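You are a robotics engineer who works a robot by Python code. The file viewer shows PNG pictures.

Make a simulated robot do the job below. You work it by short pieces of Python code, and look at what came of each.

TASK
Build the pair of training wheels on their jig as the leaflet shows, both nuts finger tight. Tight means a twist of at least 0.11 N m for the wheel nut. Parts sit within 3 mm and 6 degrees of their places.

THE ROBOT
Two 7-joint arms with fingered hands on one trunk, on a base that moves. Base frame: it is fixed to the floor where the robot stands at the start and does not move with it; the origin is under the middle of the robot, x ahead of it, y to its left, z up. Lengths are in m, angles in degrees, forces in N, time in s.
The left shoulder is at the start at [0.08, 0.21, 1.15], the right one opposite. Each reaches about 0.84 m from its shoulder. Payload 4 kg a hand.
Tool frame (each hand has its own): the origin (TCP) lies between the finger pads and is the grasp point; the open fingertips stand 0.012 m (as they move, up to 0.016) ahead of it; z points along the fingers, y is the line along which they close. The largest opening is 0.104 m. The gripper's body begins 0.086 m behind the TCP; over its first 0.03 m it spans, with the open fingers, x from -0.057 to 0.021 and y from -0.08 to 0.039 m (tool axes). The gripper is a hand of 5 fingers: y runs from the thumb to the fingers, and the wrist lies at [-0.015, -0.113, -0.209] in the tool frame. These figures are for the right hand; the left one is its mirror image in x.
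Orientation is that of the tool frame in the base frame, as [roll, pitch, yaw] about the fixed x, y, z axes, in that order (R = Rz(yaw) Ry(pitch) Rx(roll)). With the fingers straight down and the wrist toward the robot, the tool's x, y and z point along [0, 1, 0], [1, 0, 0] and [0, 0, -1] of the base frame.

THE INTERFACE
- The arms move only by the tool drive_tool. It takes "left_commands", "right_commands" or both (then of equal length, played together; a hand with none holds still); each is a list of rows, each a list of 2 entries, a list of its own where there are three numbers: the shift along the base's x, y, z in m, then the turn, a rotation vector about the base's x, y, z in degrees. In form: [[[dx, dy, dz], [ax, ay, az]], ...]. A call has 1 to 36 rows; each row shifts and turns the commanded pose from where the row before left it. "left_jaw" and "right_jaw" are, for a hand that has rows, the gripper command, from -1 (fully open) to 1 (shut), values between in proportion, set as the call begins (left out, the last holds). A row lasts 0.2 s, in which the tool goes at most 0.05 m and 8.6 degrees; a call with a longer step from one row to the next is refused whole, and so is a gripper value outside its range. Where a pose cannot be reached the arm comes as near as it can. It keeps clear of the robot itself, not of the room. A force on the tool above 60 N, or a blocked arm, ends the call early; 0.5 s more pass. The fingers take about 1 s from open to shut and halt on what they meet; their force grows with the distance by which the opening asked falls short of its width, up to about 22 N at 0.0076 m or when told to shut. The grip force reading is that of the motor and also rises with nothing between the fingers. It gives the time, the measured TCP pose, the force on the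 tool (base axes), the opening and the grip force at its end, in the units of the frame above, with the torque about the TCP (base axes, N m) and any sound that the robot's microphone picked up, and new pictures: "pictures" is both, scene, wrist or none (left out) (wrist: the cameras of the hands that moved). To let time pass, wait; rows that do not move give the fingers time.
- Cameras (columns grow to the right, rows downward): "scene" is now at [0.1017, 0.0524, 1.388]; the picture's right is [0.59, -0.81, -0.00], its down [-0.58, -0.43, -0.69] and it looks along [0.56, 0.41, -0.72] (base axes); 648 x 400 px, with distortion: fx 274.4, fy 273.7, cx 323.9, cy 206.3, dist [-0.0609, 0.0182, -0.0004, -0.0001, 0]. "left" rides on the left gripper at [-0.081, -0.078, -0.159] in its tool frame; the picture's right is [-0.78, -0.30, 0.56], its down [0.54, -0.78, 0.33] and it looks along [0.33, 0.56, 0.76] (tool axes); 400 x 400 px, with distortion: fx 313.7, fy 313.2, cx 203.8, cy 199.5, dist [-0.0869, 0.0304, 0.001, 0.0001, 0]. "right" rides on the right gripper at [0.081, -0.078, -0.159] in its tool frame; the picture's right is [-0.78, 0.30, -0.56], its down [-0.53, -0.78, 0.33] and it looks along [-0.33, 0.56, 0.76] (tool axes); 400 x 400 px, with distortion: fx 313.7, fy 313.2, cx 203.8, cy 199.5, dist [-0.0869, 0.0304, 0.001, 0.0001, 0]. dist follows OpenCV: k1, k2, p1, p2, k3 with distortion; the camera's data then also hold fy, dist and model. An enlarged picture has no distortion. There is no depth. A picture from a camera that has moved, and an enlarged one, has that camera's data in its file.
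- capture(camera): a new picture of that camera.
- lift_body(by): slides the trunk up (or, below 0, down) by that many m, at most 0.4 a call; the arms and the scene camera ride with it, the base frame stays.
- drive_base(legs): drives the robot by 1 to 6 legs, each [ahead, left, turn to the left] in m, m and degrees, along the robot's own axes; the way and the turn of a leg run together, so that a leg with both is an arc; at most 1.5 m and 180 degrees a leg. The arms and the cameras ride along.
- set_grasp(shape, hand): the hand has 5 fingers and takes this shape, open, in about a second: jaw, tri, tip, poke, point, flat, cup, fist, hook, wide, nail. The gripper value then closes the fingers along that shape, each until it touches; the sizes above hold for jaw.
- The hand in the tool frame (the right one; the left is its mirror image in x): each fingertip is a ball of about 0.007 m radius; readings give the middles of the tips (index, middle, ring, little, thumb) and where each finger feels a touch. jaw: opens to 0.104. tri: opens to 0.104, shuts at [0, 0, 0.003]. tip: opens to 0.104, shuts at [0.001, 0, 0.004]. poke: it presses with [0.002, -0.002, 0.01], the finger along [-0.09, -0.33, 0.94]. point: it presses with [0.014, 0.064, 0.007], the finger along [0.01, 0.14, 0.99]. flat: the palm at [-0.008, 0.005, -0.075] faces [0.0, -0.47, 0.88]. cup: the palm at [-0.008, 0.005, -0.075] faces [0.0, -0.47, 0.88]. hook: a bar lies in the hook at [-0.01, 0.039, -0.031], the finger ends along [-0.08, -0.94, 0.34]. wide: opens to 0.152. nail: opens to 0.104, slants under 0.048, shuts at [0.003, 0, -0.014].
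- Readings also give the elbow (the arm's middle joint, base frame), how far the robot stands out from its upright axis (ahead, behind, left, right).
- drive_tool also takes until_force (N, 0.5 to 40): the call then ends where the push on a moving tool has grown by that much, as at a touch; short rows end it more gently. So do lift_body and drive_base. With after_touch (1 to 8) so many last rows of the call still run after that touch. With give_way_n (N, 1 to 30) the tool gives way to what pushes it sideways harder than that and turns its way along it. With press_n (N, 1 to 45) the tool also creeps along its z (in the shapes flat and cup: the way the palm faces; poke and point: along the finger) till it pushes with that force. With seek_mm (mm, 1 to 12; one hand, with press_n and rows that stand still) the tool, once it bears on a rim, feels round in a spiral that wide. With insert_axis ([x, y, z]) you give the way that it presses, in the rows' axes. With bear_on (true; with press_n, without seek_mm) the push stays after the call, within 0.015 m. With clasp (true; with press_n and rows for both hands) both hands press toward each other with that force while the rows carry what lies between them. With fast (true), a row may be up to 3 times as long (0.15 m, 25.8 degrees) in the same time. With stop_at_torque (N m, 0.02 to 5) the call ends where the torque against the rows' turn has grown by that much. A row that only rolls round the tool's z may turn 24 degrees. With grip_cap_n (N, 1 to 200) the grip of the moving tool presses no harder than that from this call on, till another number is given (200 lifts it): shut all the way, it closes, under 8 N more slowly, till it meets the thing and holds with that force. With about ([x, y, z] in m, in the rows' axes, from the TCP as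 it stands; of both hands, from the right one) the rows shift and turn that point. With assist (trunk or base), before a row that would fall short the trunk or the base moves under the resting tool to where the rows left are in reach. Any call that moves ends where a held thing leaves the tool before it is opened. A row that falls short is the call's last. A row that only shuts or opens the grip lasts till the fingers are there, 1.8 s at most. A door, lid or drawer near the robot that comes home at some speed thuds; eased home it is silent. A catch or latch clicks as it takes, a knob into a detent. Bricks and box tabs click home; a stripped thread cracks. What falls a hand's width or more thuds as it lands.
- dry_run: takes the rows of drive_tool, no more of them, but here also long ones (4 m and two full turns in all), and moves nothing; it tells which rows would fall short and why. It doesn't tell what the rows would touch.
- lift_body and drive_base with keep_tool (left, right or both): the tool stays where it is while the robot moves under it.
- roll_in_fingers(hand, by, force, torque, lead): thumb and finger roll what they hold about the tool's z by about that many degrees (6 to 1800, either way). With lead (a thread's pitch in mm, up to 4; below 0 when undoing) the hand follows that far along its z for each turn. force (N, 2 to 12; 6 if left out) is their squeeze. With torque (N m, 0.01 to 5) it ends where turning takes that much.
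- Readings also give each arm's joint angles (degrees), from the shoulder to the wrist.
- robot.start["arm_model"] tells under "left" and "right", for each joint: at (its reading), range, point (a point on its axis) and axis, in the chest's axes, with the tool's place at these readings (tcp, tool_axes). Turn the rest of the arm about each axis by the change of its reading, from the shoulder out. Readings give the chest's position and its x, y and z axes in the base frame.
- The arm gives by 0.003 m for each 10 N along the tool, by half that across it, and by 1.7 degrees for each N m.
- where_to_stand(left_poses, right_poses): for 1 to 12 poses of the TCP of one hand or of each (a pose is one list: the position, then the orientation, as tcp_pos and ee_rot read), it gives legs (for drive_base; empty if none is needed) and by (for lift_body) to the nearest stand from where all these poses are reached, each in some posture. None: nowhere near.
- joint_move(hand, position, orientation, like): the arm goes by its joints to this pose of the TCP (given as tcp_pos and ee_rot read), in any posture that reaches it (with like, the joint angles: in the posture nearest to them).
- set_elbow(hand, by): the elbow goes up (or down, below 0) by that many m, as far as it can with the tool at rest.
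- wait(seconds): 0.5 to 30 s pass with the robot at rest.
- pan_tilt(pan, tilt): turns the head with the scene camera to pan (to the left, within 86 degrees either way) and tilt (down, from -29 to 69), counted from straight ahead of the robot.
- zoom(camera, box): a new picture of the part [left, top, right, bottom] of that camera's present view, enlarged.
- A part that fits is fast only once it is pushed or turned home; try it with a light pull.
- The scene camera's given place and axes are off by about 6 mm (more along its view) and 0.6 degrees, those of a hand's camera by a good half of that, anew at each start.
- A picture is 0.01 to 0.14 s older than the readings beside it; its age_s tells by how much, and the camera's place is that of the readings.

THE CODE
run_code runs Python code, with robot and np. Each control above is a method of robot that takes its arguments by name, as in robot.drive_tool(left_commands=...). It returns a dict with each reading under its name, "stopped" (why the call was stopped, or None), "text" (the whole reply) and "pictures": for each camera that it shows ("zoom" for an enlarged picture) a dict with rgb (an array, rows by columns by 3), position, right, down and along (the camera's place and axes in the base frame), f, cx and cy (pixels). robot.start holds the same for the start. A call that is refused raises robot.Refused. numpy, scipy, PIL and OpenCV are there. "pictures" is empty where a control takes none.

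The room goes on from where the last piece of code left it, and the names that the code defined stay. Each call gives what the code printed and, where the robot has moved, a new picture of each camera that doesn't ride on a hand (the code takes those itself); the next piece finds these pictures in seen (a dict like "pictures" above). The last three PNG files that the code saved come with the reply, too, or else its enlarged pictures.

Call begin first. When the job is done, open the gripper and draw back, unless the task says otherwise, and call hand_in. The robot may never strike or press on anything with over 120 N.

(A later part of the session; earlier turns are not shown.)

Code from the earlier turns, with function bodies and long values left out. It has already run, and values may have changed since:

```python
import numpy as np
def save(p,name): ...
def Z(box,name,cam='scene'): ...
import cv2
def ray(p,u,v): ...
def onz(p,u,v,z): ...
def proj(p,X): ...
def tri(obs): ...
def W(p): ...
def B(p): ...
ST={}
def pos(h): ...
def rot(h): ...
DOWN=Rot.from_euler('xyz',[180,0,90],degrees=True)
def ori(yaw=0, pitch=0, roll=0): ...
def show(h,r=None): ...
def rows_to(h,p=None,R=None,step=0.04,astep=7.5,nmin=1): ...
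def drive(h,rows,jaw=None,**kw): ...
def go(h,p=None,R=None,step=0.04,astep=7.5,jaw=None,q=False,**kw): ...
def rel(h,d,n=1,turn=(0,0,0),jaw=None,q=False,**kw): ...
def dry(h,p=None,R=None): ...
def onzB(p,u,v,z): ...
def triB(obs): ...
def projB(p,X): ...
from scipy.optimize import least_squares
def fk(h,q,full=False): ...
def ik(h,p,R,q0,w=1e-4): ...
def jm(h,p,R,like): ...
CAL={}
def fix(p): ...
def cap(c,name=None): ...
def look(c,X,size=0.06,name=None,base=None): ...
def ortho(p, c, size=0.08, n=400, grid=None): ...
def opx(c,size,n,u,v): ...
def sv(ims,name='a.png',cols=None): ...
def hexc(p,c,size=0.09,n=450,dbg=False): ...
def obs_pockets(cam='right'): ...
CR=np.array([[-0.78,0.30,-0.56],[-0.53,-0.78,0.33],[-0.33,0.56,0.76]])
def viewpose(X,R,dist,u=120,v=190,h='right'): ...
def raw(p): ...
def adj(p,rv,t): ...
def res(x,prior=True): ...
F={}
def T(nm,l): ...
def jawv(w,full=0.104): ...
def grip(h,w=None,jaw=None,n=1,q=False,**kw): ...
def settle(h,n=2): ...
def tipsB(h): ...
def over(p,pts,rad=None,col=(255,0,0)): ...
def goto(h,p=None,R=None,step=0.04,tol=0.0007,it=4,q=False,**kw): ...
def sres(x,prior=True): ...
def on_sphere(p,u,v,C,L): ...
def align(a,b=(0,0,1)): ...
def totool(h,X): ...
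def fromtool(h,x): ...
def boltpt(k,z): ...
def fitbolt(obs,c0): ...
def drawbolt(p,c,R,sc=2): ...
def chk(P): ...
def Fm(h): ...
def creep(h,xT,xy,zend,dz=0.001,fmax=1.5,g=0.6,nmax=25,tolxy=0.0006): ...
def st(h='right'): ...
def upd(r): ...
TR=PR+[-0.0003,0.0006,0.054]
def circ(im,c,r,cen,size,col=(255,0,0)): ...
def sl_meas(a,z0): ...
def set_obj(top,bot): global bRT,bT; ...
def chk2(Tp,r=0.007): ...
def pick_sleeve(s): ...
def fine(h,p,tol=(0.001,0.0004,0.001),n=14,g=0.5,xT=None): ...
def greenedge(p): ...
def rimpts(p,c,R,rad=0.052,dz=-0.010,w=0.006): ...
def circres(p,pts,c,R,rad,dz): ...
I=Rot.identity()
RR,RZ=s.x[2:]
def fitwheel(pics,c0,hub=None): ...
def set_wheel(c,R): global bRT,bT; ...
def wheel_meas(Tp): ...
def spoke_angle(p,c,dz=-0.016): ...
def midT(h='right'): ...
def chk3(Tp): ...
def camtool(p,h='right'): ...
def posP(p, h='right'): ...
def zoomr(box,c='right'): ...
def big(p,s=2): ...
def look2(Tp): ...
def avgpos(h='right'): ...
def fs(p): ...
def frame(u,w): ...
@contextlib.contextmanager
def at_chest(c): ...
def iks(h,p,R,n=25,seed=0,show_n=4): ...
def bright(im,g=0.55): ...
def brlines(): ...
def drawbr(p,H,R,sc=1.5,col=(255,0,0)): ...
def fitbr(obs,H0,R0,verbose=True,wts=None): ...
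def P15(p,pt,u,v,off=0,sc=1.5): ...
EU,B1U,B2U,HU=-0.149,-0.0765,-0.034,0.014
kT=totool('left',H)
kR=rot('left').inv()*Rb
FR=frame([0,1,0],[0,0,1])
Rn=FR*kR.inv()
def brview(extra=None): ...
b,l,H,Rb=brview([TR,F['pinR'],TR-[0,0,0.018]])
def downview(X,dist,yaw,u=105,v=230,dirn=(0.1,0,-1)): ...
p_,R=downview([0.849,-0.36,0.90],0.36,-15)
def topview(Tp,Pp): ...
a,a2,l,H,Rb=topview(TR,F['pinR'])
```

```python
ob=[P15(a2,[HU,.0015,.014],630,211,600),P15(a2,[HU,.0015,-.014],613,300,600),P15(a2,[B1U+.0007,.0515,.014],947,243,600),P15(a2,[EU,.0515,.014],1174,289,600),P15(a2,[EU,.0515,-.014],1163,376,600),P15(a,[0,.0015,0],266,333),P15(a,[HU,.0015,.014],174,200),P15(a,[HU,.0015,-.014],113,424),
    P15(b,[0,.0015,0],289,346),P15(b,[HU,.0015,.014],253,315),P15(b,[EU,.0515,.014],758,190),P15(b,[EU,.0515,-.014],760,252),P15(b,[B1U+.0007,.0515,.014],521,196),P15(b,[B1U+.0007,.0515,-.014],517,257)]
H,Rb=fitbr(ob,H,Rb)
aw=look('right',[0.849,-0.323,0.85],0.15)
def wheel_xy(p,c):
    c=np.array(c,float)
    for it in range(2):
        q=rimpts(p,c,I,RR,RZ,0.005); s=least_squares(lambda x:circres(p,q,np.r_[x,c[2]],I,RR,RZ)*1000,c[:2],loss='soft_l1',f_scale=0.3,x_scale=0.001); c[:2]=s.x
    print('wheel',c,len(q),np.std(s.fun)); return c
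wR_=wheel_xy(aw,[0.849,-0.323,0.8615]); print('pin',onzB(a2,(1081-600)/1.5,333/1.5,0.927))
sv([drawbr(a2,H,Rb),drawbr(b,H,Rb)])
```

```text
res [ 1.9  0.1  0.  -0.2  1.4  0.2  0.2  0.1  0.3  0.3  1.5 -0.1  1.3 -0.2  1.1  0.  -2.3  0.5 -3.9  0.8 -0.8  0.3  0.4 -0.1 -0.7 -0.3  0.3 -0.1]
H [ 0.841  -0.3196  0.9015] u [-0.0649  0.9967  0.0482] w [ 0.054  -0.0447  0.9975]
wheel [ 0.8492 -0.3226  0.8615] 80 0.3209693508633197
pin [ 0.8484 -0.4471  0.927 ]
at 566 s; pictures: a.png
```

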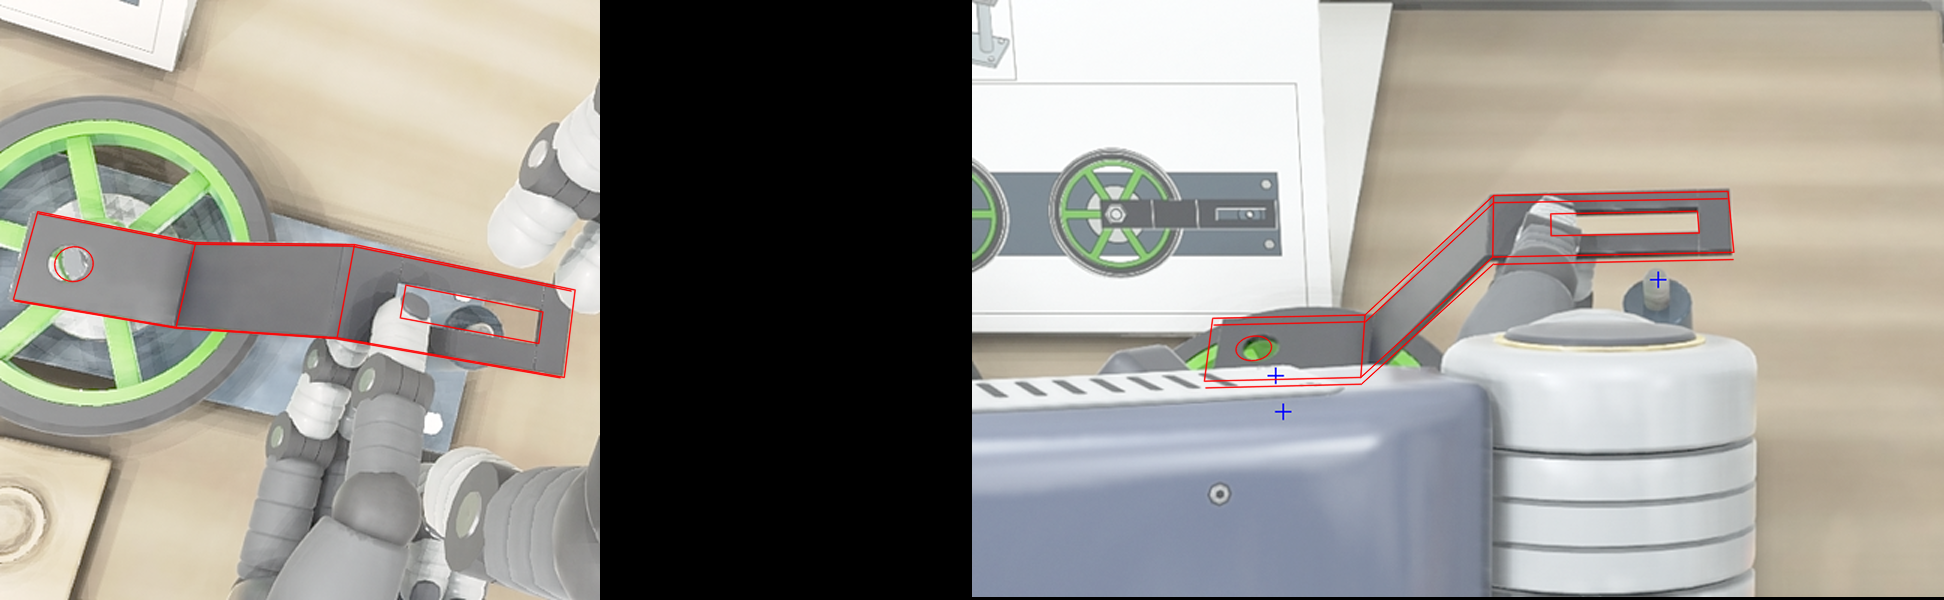

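```python
Hh=onzB(a,266/1.5,333/1.5,0.902); print(Hh); H=Hh-[0,0,0.0015]
def bmove(H,Rb,Ht,Rt,n=4,**kw):
    # move so that the bracket pose (H,Rb) becomes (Ht,Rt); returns nothing, open loop
    dR=Rt*Rb.inv(); P=pos('left'); Pn=Ht+dR.apply(P-H)
    global kT,kR
    kT=totool('left',H); kR=rot('left').inv()*Rb
    return rel('left',Pn-P,n,turn=dR.as_rotvec(degrees=True),**kw)
r=bmove(H,Rb,np.r_[wR_[:2],0.890],FR,5,until_force=3); settle('left')
def topview(Tp,Pp):
    H=fromtool('left',kT); Rb=rot('left')*kR; print('H',H,'F',np.round(Fm('left'),1))
    b0=cap('right'); a=look('right',H,0.05,base=b0); a2=look('right',H+Rb.apply([-0.07,0.025,0]),0.19,base=b0); l=look('left',H,0.06)
    sv([circ(bright(ortho(a,Tp,0.04,600,0.005)),Tp,0.0049,Tp,0.04),drawbr(over(a2,[Tp,Pp],col=(0,0,255)),H,Rb),big(dict(rgb=bright(l)),1.5)]); return a,a2,l,H,Rb
TR=np.r_[wR_[:2],0.8815]
a,a2,l,H,Rb=topview(TR,F['pinR'])
```

```text
[ 0.8406 -0.3181  0.902 ]
left t 567.6 pos [ 0.8394 -0.4205  0.94  ] rpy [-69.5  84.  106.2] F [ 0.3 -0.3 -0.1] M [-0.06 -0.01  0.02] open 0.0 gf 19.9 stop None
    ['left_touch: [[-0.0086, 0.0021, 0.002], [0.0054, -0.0006, 0.004], -, -, [-0.0006, -0.0033, 0.0017]]', "left joints allow a turn about the tool's z of: [110.0, -20.0]"]
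H [ 0.8489 -0.3264  0.8913] F [0.3 0.2 0.2]
at 568 s; pictures: scene, a.png
```

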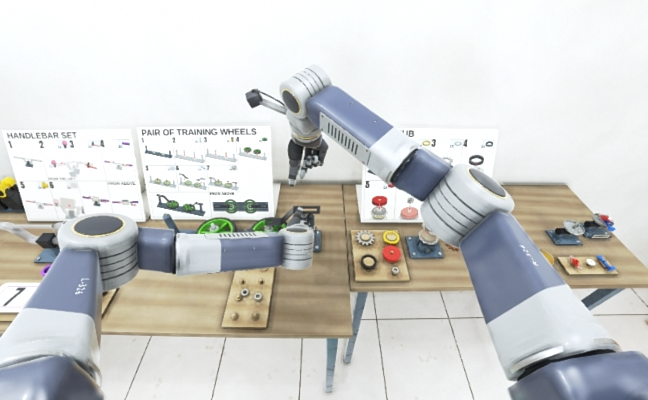

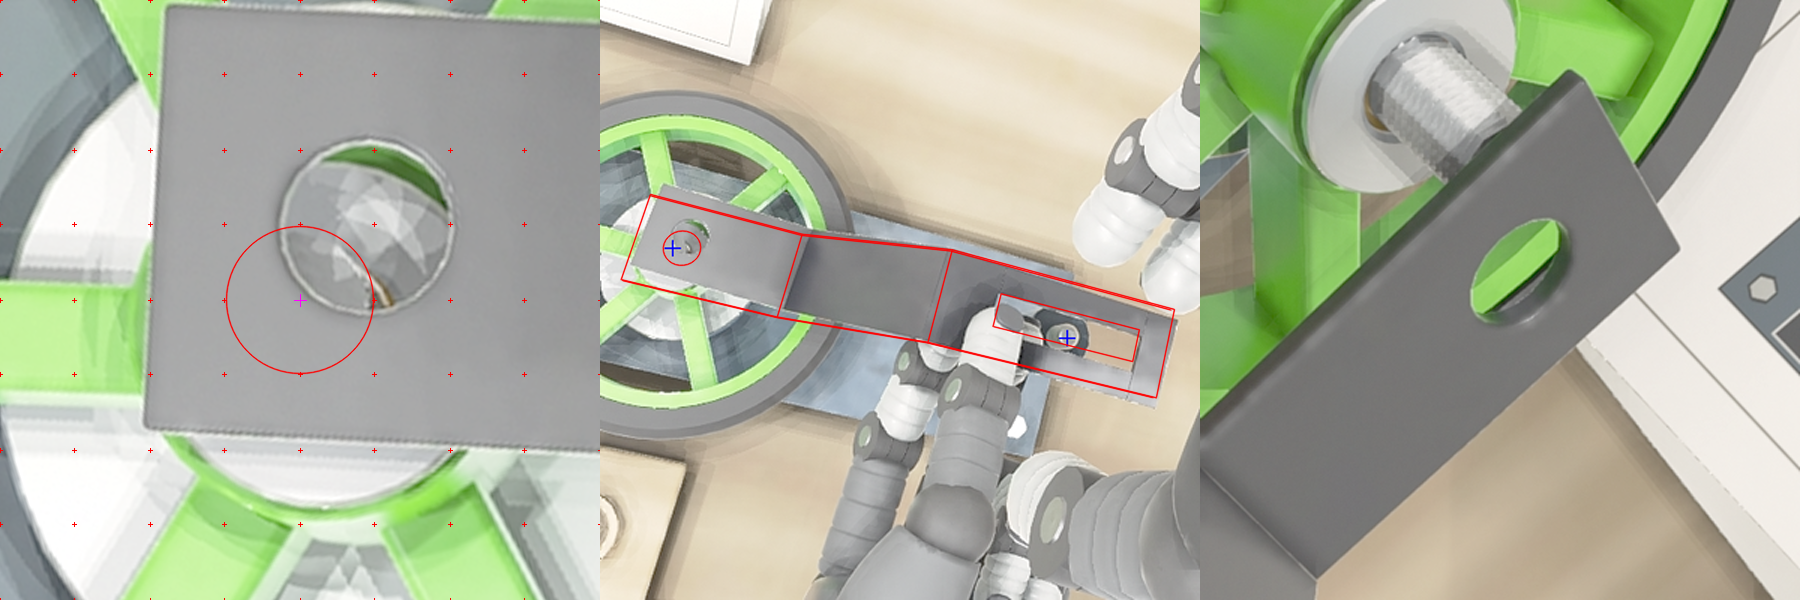

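```python
ims=[]
for i in range(5):
    upd(robot.wait(seconds=0.7)); ims.append(bright(zoomr([240,95,320,175],'left'))); print(ST['left_fingertips'][0],ST['left_fingertips'][1],ST['left_fingertips'][4],ST['left_finger_force'])
sv(ims,'a.png',3)
```

```text
[-0.0061, 0.006, 0.0035] [0.0108, 0.0031, 0.0039] [0.0002, -0.0062, 0.0016] 20.3
[-0.0061, 0.006, 0.0035] [0.0108, 0.0031, 0.0039] [0.0002, -0.0062, 0.0016] 19.9
[-0.0061, 0.006, 0.0035] [0.0062, 0.0043, 0.0048] [0.0002, -0.0062, 0.0016] 19.8
[-0.0086, 0.0051, 0.0025] [0.0062, 0.0052, 0.0045] [0.0002, -0.0062, 0.0016] 19.8
[-0.0086, 0.0051, 0.0025] [0.0093, 0.0048, 0.0033] [0.0002, -0.0062, 0.0016] 20.2
at 572 s; pictures: scene, a.png
```

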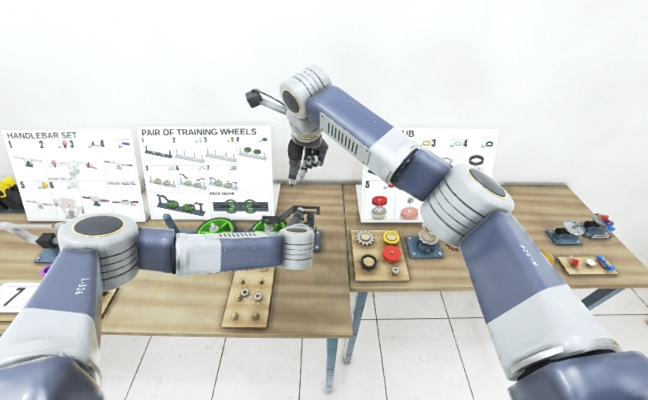

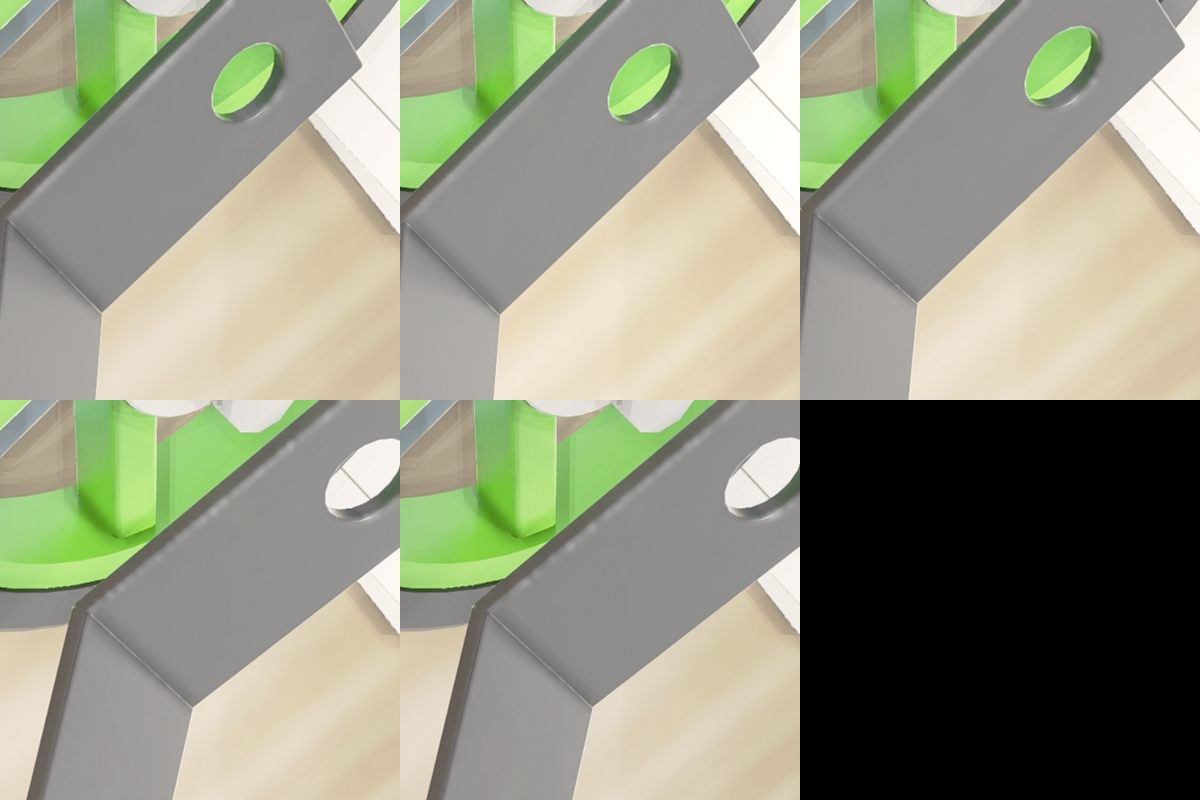

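```python
rel('left',[0,0,0.008],2,q=True); grip('left',jaw=1,grip_cap_n=10,n=3)
ims=[]
for i in range(6):
    upd(robot.wait(seconds=0.7)); ims.append(bright(zoomr([225,80,345,200],'left'))); print(ST['left_fingertips'][0],ST['left_fingertips'][1],ST['left_fingertips'][4],ST['left_finger_force'])
sv(ims,'a.png',3)
```

```text
left t 573.3 pos [ 0.839  -0.4194  0.9482] rpy [-70.4  84.1 105.4] F [-0.3 -0.6  0.6] M [ 0.    0.01 -0.01] open 0.0017 gf 9.9 stop None
    ['left_mean force: [-0.12, -0.22, 0.0]', 'left_touch: [[-0.0089, 0.0024, 0.0034], [0.0084, -0.0014, 0.0031], -, -, [0.0012, -0.003, 0.0023]]', 'right_mean force: [0.04, -0.04, 0.03]', "left joints allow a turn about the tool's z of: [110.0, -230.0]"]
   tips [[-0.0079, 0.0063, 0.0034], [0.0092, 0.0033, 0.0035], [0.0251, -0.004, -0.0661], [0.0368, -0.006, -0.0698], [-0.001, -0.0081, 0.0026]]
[-0.0084, 0.0067, 0.0028] [0.0086, 0.004, 0.0041] [-0.0007, -0.0085, 0.003] 9.9
[-0.0084, 0.0067, 0.0028] [0.0086, 0.004, 0.0041] [-0.0007, -0.0085, 0.003] 9.9
[-0.0084, 0.0067, 0.0028] [0.0086, 0.004, 0.0041] [-0.0007, -0.0085, 0.003] 9.7
[-0.0076, 0.0071, 0.0031] [0.0086, 0.004, 0.0041] [-0.0007, -0.0085, 0.003] 9.9
[-0.0076, 0.0071, 0.0031] [0.0086, 0.004, 0.0041] [-0.0007, -0.0085, 0.003] 10.3
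[-0.0076, 0.0071, 0.0031] [0.0086, 0.004, 0.0041] [-0.0007, -0.0085, 0.003] 9.8
at 577 s; pictures: scene, a.png
```

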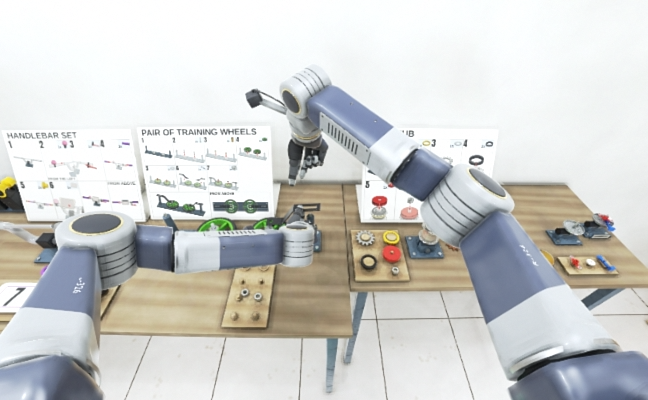

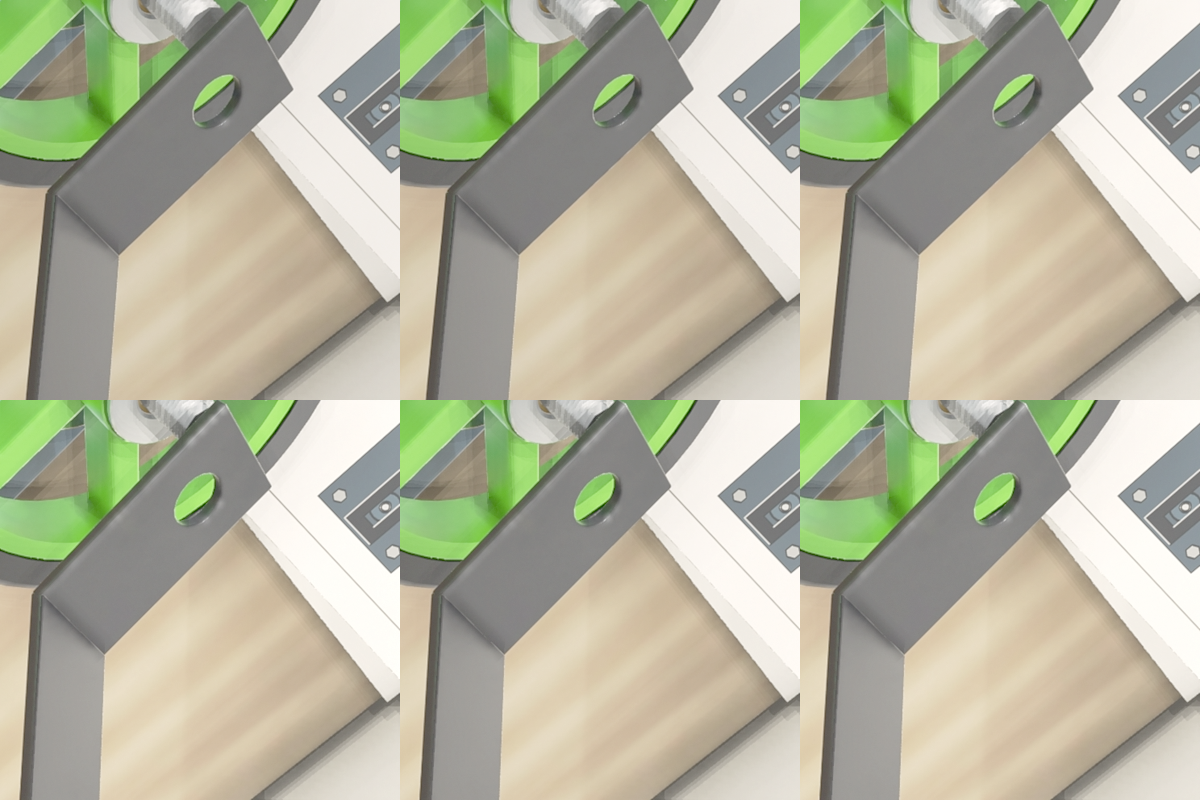

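```python
def views3():
    H=fromtool('left',kT); Rb=rot('left')*kR; c=H+Rb.apply([-0.07,0.025,0])
    a2=look('right',c,0.19); b=look('scene',c,0.12); l=look('left',H+Rb.apply([-0.035,0.005,0]),0.15)
    sv([big(dict(rgb=bright(a2)),2),big(dict(rgb=bright(l)),2)],'a.png'); sv([big(dict(rgb=bright(b)),2)],'b.png'); return a2,b,l
a2,b,l=views3()
```

```text
at 577 s; pictures: a.png, b.png
```

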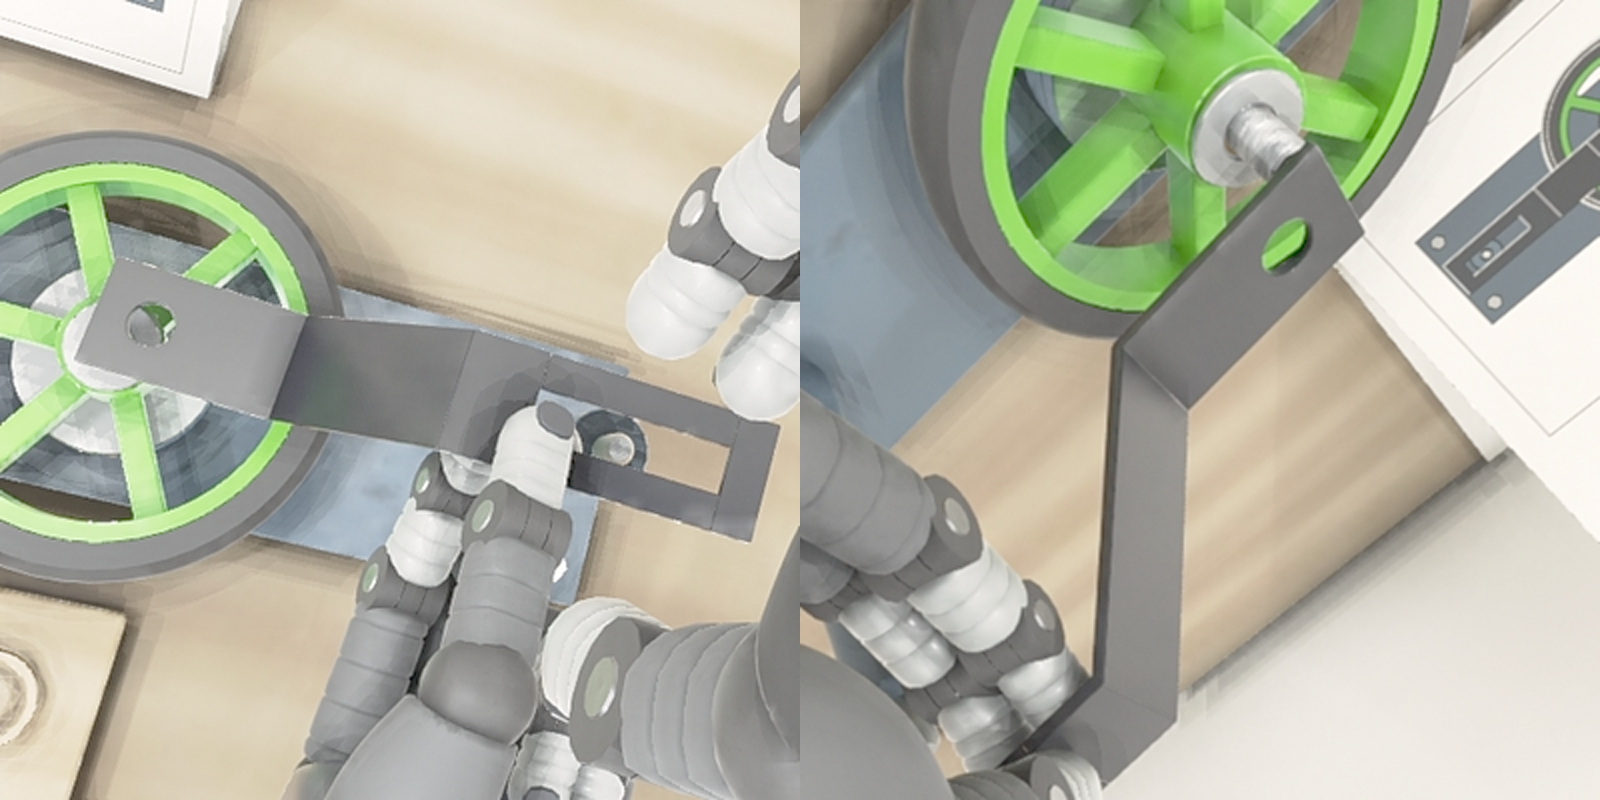

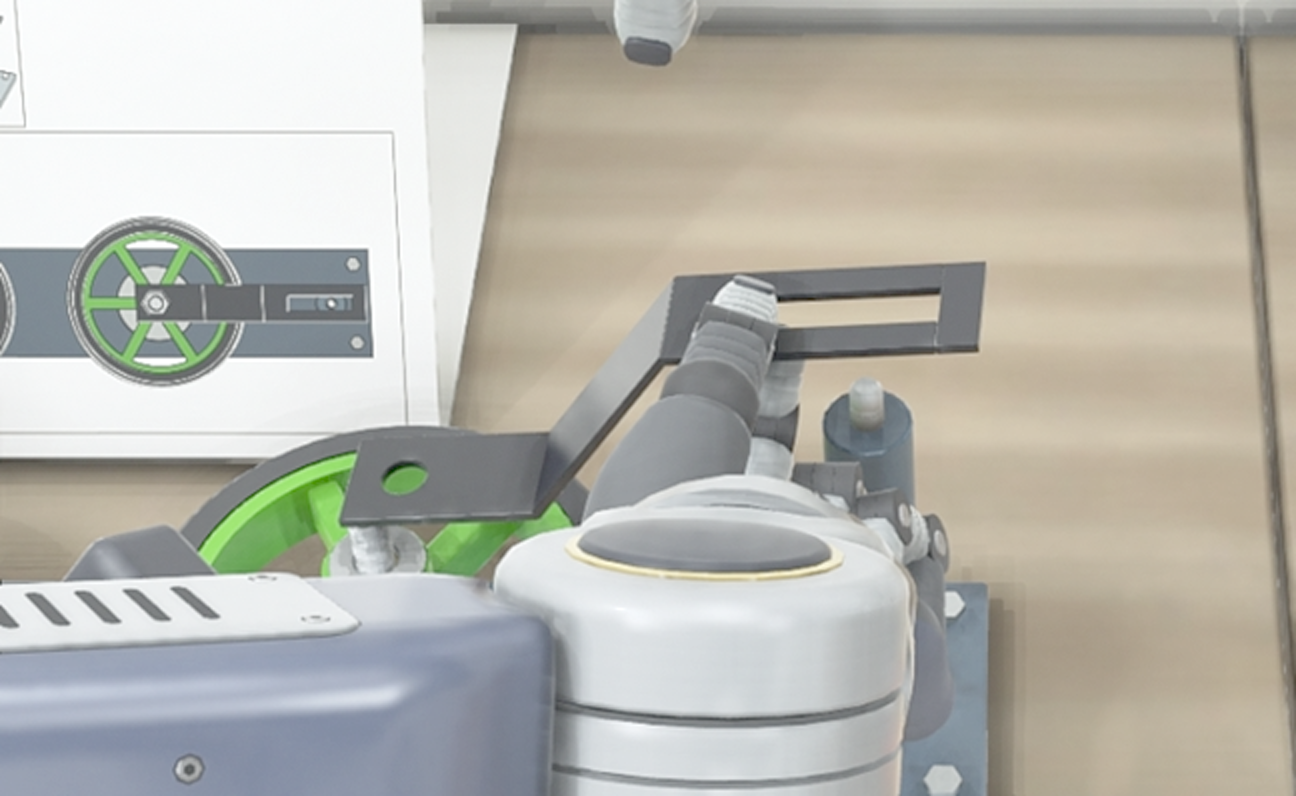

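```python
def P2(p,pt,u,v,off=0): return P15(p,pt,u,v,off,2)
UP=.0015; U2=.0515
obR=[P2(a2,[HU,UP,.014],116,257),P2(a2,[HU,UP,-.014],74,357),P2(a2,[0,UP,0],150,324),P2(a2,[B2U+.0007,UP,.014],307,316),P2(a2,[B2U+.0007,UP,-.014],269,419),P2(a2,[B1U+.0007,U2,.014],474,329),P2(a2,[EU,U2,.014],779,425),P2(a2,[EU,U2,-.014],751,541),
     P2(b,[HU,UP,.014],361,439),P2(b,[HU,UP,-.014],341,519),P2(b,[0,UP,0],406,476),P2(b,[B2U+.0007,UP,.014],549,432),P2(b,[B2U+.0007,UP,-.014],532,513),P2(b,[B1U+.0007,U2,.014],676,277),P2(b,[B1U+.0007,U2,-.014],661,357),P2(b,[EU,U2,.014],986,262),P2(b,[EU,U2,-.014],979,345)]
obL=[P2(l,[HU,UP,.014],1364,232,800),P2(l,[HU,UP,-.014],1316,149,800),P2(l,[0,UP,0],1289,247,800),P2(l,[B2U+.0007,UP,.014],1189,409,800),P2(l,[B2U+.0007,UP,-.014],1123,347,800),P2(l,[B1U+.0007,U2,.014],1176,720,800),P2(l,[B1U+.0007,U2,-.014],1102,680,800)]
H,Rb=fitbr(obR,fromtool('left',kT),rot('left')*kR)
def lres(x):
    q=adj(l,x[:3],x[3:6]); out=[]
    for p,pt,u,v in obL: 
        o,d=ray(q,u,v); e=W(H+Rb.apply(pt))-o; e=e-d*(e@d); out+=[e@q['right']/.0007,e@q['down']/.0007]
    o,d=ray(q,(1249-800)/2,128/2); e=W(np.r_[TR[:2],0.8638])-o; e=e-d*(e@d); out+=[e@q['right']/.0007,e@q['down']/.0007]
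    return np.array(out+list(x[:3]/0.007)+list(x[3:]/0.004))
s=least_squares(lres,np.zeros(6),x_scale=0.001); print(np.degrees(s.x[:3]),s.x[3:],np.round(s.fun*0.7,1)); CAL['left']=(s.x[:3].copy(),s.x[3:].copy())
l=fix(raw(l)); sv([drawbr(a2,H,Rb),drawbr(l,H,Rb),drawbr(b,H,Rb)[:,186:786]])
print(wheel_xy(look('right',[0.849,-0.323,0.85],0.15),TR-[0,0,0.02]), onzB(a2,620/2,448/2,0.927))
```

```text
res [ 0.8 -0.3  0.3  1.   0.8  0.3 -0.7 -0.6 -0.9 -0.2  0.7 -0.1 -0.  -0.2 -0.6  0.3  0.4 -0.2 -0.5  0.4  0.   0.2 -0.3 -0.3 -0.8  0.2  0.5 -0.5  0.2
  0.3  0.1 -0.2 -0.1 -0.1]
H [ 0.8532 -0.3333  0.8893] u [ 0.0655  0.9907 -0.1194] w [0.0355 0.1173 0.9925]
[-0.195  -0.0507  0.1711] [-0.001   0.0039  0.0022] [ 0.1  0.6 -0.1 -0.3 -0.6  0.4  0.4 -0.2  0.6 -0.8 -0.1 -0.1 -0.2  0.4 -0.1  0.1 -0.3 -0.1  0.3 -0.2  0.7  0.4]
wheel [ 0.8492 -0.3224  0.8615] 81 0.2922252005340515
[ 0.8492 -0.3224  0.8615] [ 0.8481 -0.4479  0.927 ]
at 577 s; pictures: a.png
```

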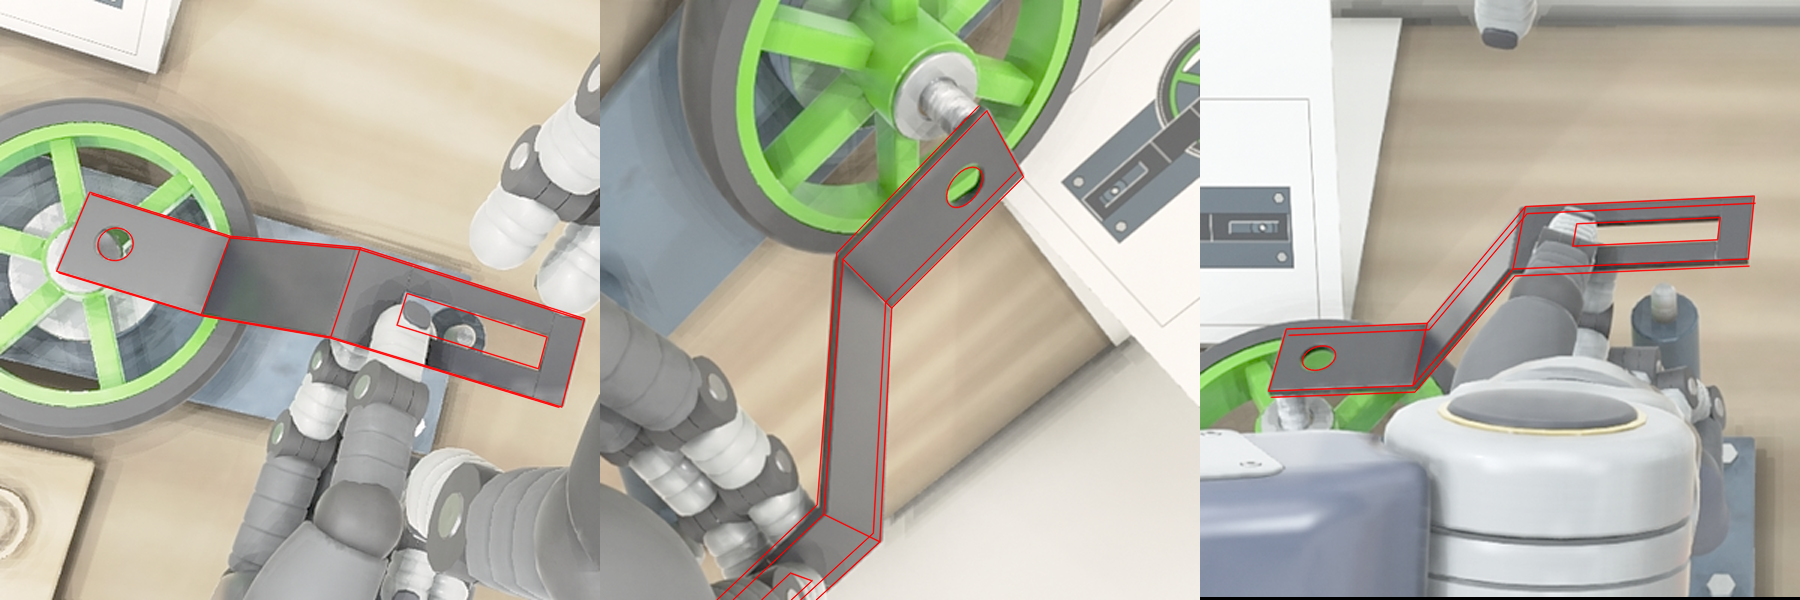

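```python
r=bmove(H,Rb,np.r_[TR[:2],0.888],FR,6); settle('left')
def views4(Tp):
    H=fromtool('left',kT); Rb=rot('left')*kR; c=H+Rb.apply([-0.07,0.025,0]); print('H',H,'F',np.round(Fm('left'),1))
    a=look('right',Tp,0.05); a2=look('right',c,0.19); b=look('scene',c,0.12); l=look('left',Tp+[0,-0.01,0],0.07)
    sv([circ(bright(ortho(a,Tp,0.04,600,0.005)),Tp,0.0049,Tp,0.04),drawbr(a2,H,Rb),drawbr(over(l,Tp,col=(0,0,255)),H,Rb),drawbr(b,H,Rb)[:,100:700]],'a.png',2); return a,a2,b,l
a,a2,b,l=views4(TR)
```

```text
left t 579.1 pos [ 0.8403 -0.4151  0.9346] rpy [-89.1  77.8  90.9] F [-0.7 -0.5  0.7] M [-0.07  0.01 -0.02] open 0.0011 gf 9.6 stop None
    ['left_touch: [[-0.0084, 0.0021, 0.0034], [0.0075, -0.0017, 0.0043], -, -, [0.0009, -0.0038, 0.003]]', "left joints allow a turn about the tool's z of: [110.0, -20.0]"]
H [ 0.8504 -0.3217  0.8871] F [-0.1 -0.1  0.1]
at 580 s; pictures: scene, a.png
```

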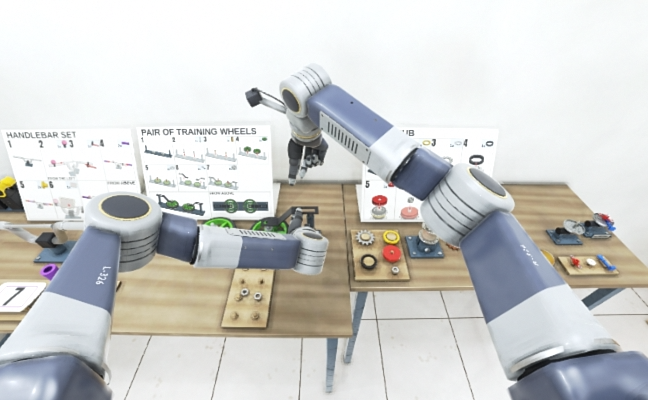

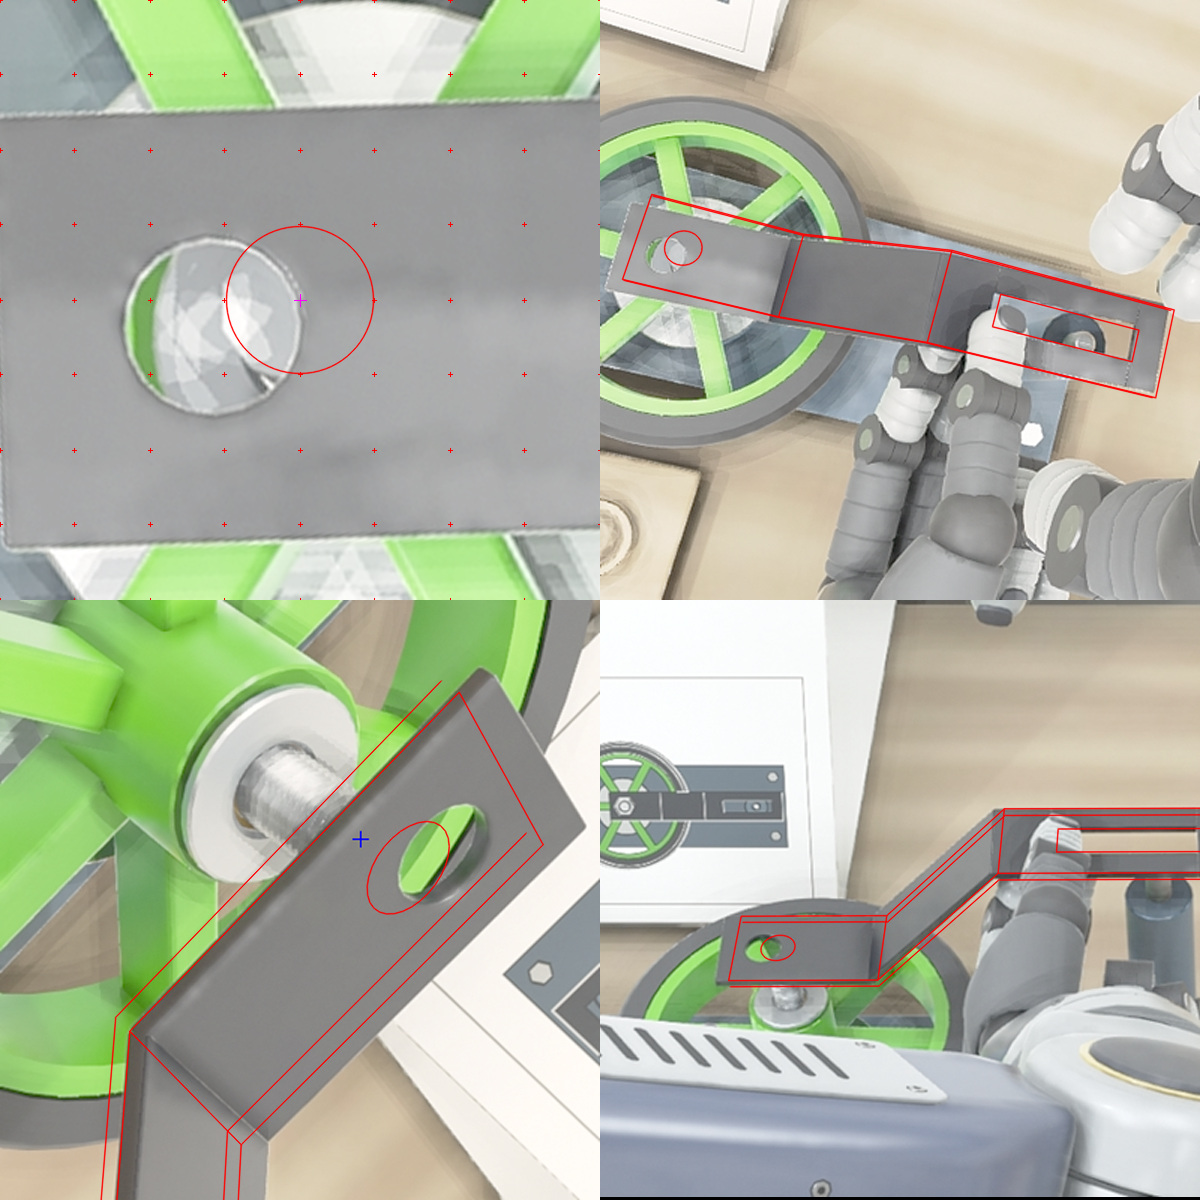

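```python
def findhole(p,c,size=0.04,n=320,r=0.0058,search=0.011,dbg=None):
    im=cv2.GaussianBlur(ortho(p,c,size,n).astype(np.float32),(0,0),0.8); k=n/size
    yy,xx=np.mgrid[-70:71,-70:71]; rr=np.hypot(xx,yy)/k
    ring=((rr>r+0.0004)&(rr<r+0.0022)).astype(np.float32); ring/=ring.sum()
    inn=((rr>r-0.0011)&(rr<r-0.0001)).astype(np.float32); inn/=inn.sum()
    gx=np.stack([cv2.Sobel(im[...,i],cv2.CV_32F,1,0) for i in range(3)]); gy=np.stack([cv2.Sobel(im[...,i],cv2.CV_32F,0,1) for i in range(3)])
    g=np.minimum(np.sqrt((gx**2+gy**2).sum(0)),60)
    sc=cv2.filter2D(g,-1,inn)-2.5*cv2.filter2D(g,-1,ring)
    Y,X=np.mgrid[:n,:n]; sc[np.hypot(X-n/2,Y-n/2)/k>search]=-1e9
    v,u=np.unravel_index(sc.argmax(),sc.shape)
    if dbg is not None: dbg.append(cv2.circle(bright(ortho(p,c,size,n)),(int(u),int(v)),int(r*k),(255,0,0),1))
    return projB(p,opx(c,size,n,u,v))[0],float(sc.max())
def hole3d(c,top='right',side='left',dbg=None):
    pa=look(top,c,0.05); pl=look(side,c,0.05)
    ua,sa=findhole(pa,c,dbg=dbg); ul,sl=findhole(pl,c,dbg=dbg,search=0.014)
    o,d=ray(pa,*ua); X,e=triB([(pa,*ua),(pl,*ul)]); X=onzB(pa,*ua,X[2])
    return X,e[0],sa,sl,pa
dbg=[]; X,e,sa,sl,pa=hole3d(TR+[0,0.003,0.011],dbg=dbg); print(X,e,sa,sl); sv(dbg)
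print('tip',onzB(a,*projB(a,opx(TR,0.04,600,297,307))[0],TR[2]))
```

```text
[ 0.8463 -0.3182  0.8943] 0.0006 12.700098037719727 4.581693649291992
tip [ 0.8486 -0.3224  0.8815]
at 580 s; pictures: a.png
```

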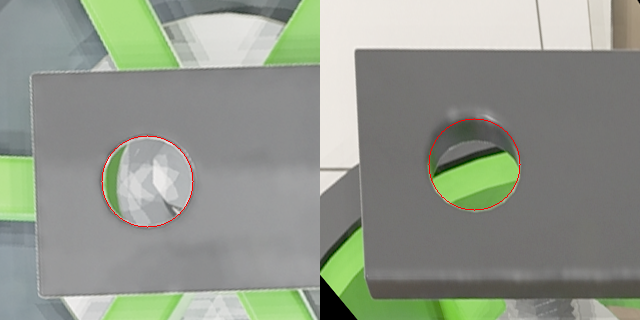

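```python
import io,contextlib
def quiet(f,*a,**k):
    with contextlib.redirect_stdout(io.StringIO()): return f(*a,**k)
def servo(X,Tp,off,nmax=8,h='left',top='right',side='left'):
    dbg=[]
    for i in range(nmax):
        X,er,sa,sl,pa=hole3d(X,top,side,dbg=dbg)
        w=quiet(wheel_xy,look(top,np.r_[Tp[:2],0.85],0.15),np.r_[Tp[:2],0.8615]); e=w[:2]+off-X[:2]; gap=X[2]-0.003-Tp[2]
        print(i,'hole',X,'e',np.round(e*1000,1),'gap',round(gap*1000,1),'q',er,round(sa,1),round(sl,1),'F',np.round(Fm(h),1))
        if er>0.002 or sa<4 or np.abs(e).max()>0.012: print('doubt'); break
        if gap<-0.002: print('in'); break
        if np.linalg.norm(e)<0.0008 and gap<0.004: d=np.r_[e*0.7,-(max(gap,0)+0.004)]
        else: d=np.r_[e*0.9,min(0.002-gap,0.001)*0.9]
        rel(h,d,2,q=True); settle(h); X=X+d
    sv(dbg[-8:],'b.png',4); return X
X=servo(X,TR,np.array([-0.0005,0]))
a,a2,b,l=views4(TR)
```

```text
0 hole [ 0.8463 -0.3183  0.8944] e [ 2.4 -4.1] gap 9.9 q 0.0006 10.5 11.9 F [-0.1 -0.1  0.1]
1 hole [ 0.8488 -0.322   0.887 ] e [-0.1 -0.4] gap 2.5 q 0.0003 14.6 12.1 F [-0.1 -0.1  0.4]
2 hole [ 0.8471 -0.3273  0.8744] e [2.5 3.3] gap -10.1 q 0.0013 -12.8 1.2 F [0.2 1.3 4.2]
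doubt
H [ 0.8521 -0.3247  0.8749] F [0.2 1.3 4.2]
at 582 s; pictures: scene, b.png, a.png
```

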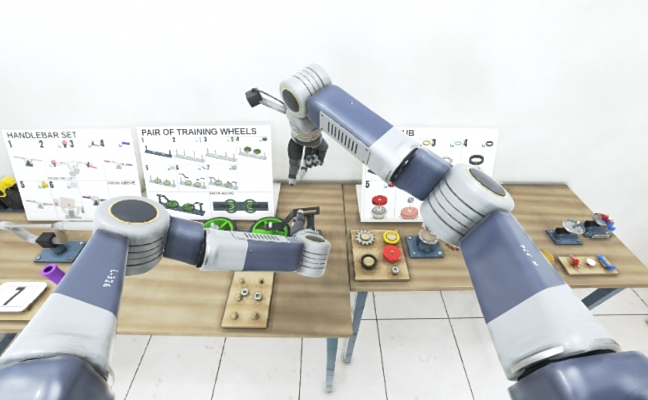

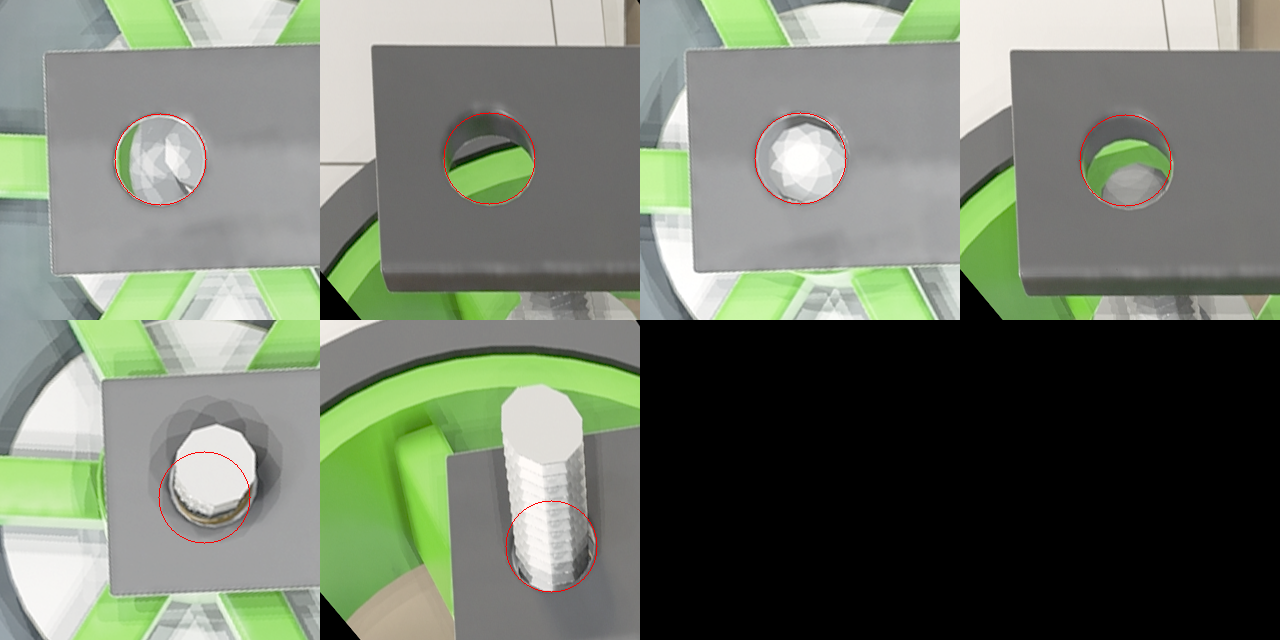

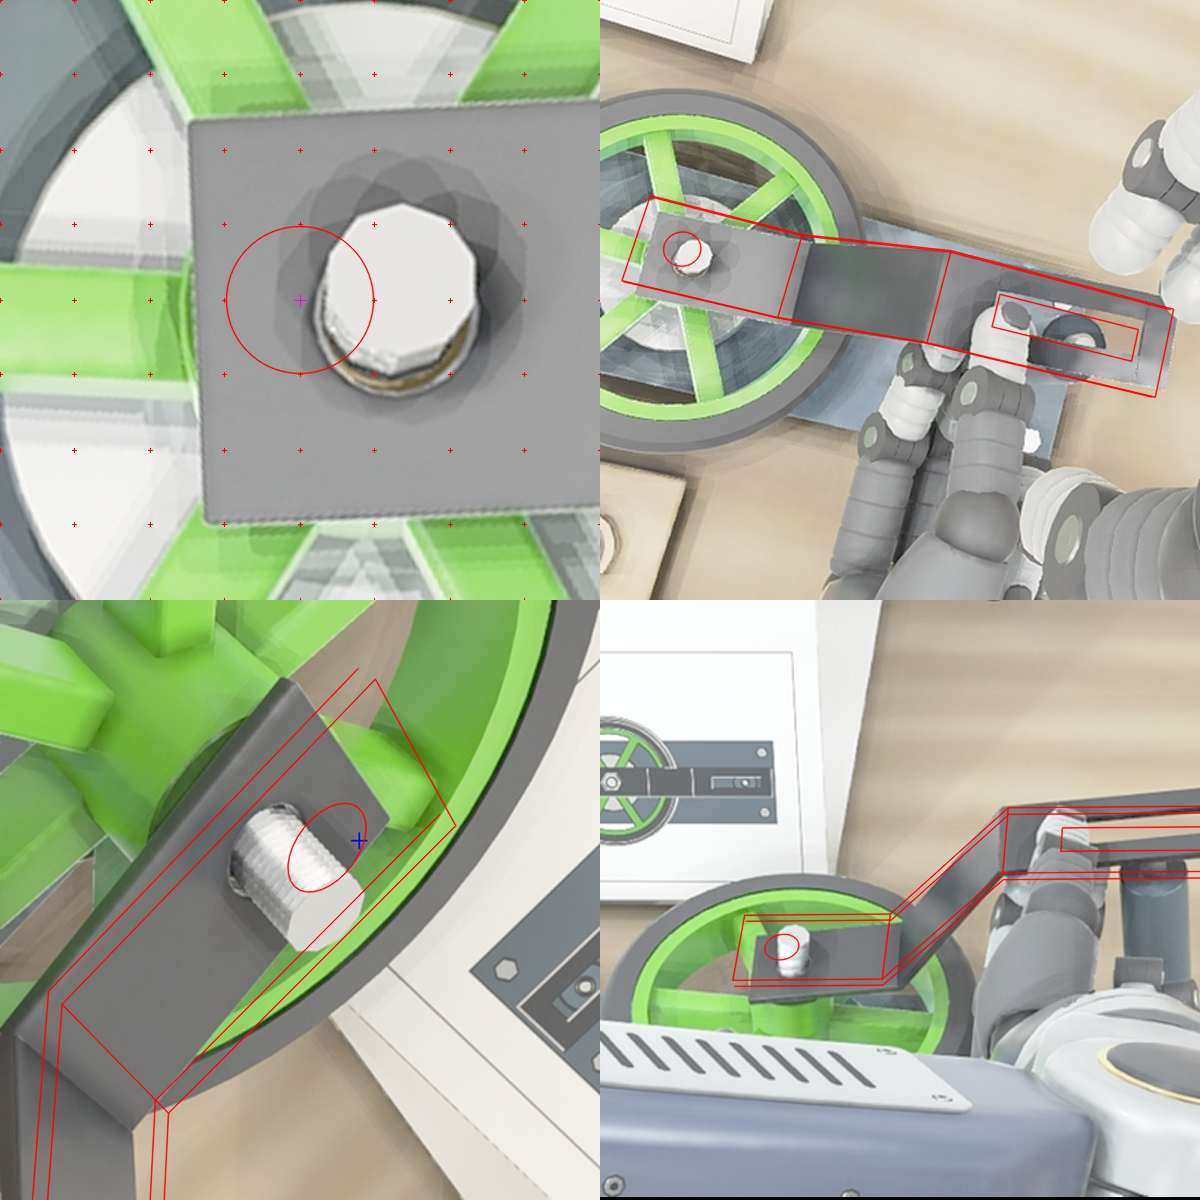

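```python
rel('left',[-0.003,0.003,0.002],3,q=True); settle('left')
a,a2,b,l=views4(TR)
```

```text
H [ 0.8486 -0.3239  0.8755] F [ 0.1 -0.5 -0. ]
at 584 s; pictures: scene, a.png
```

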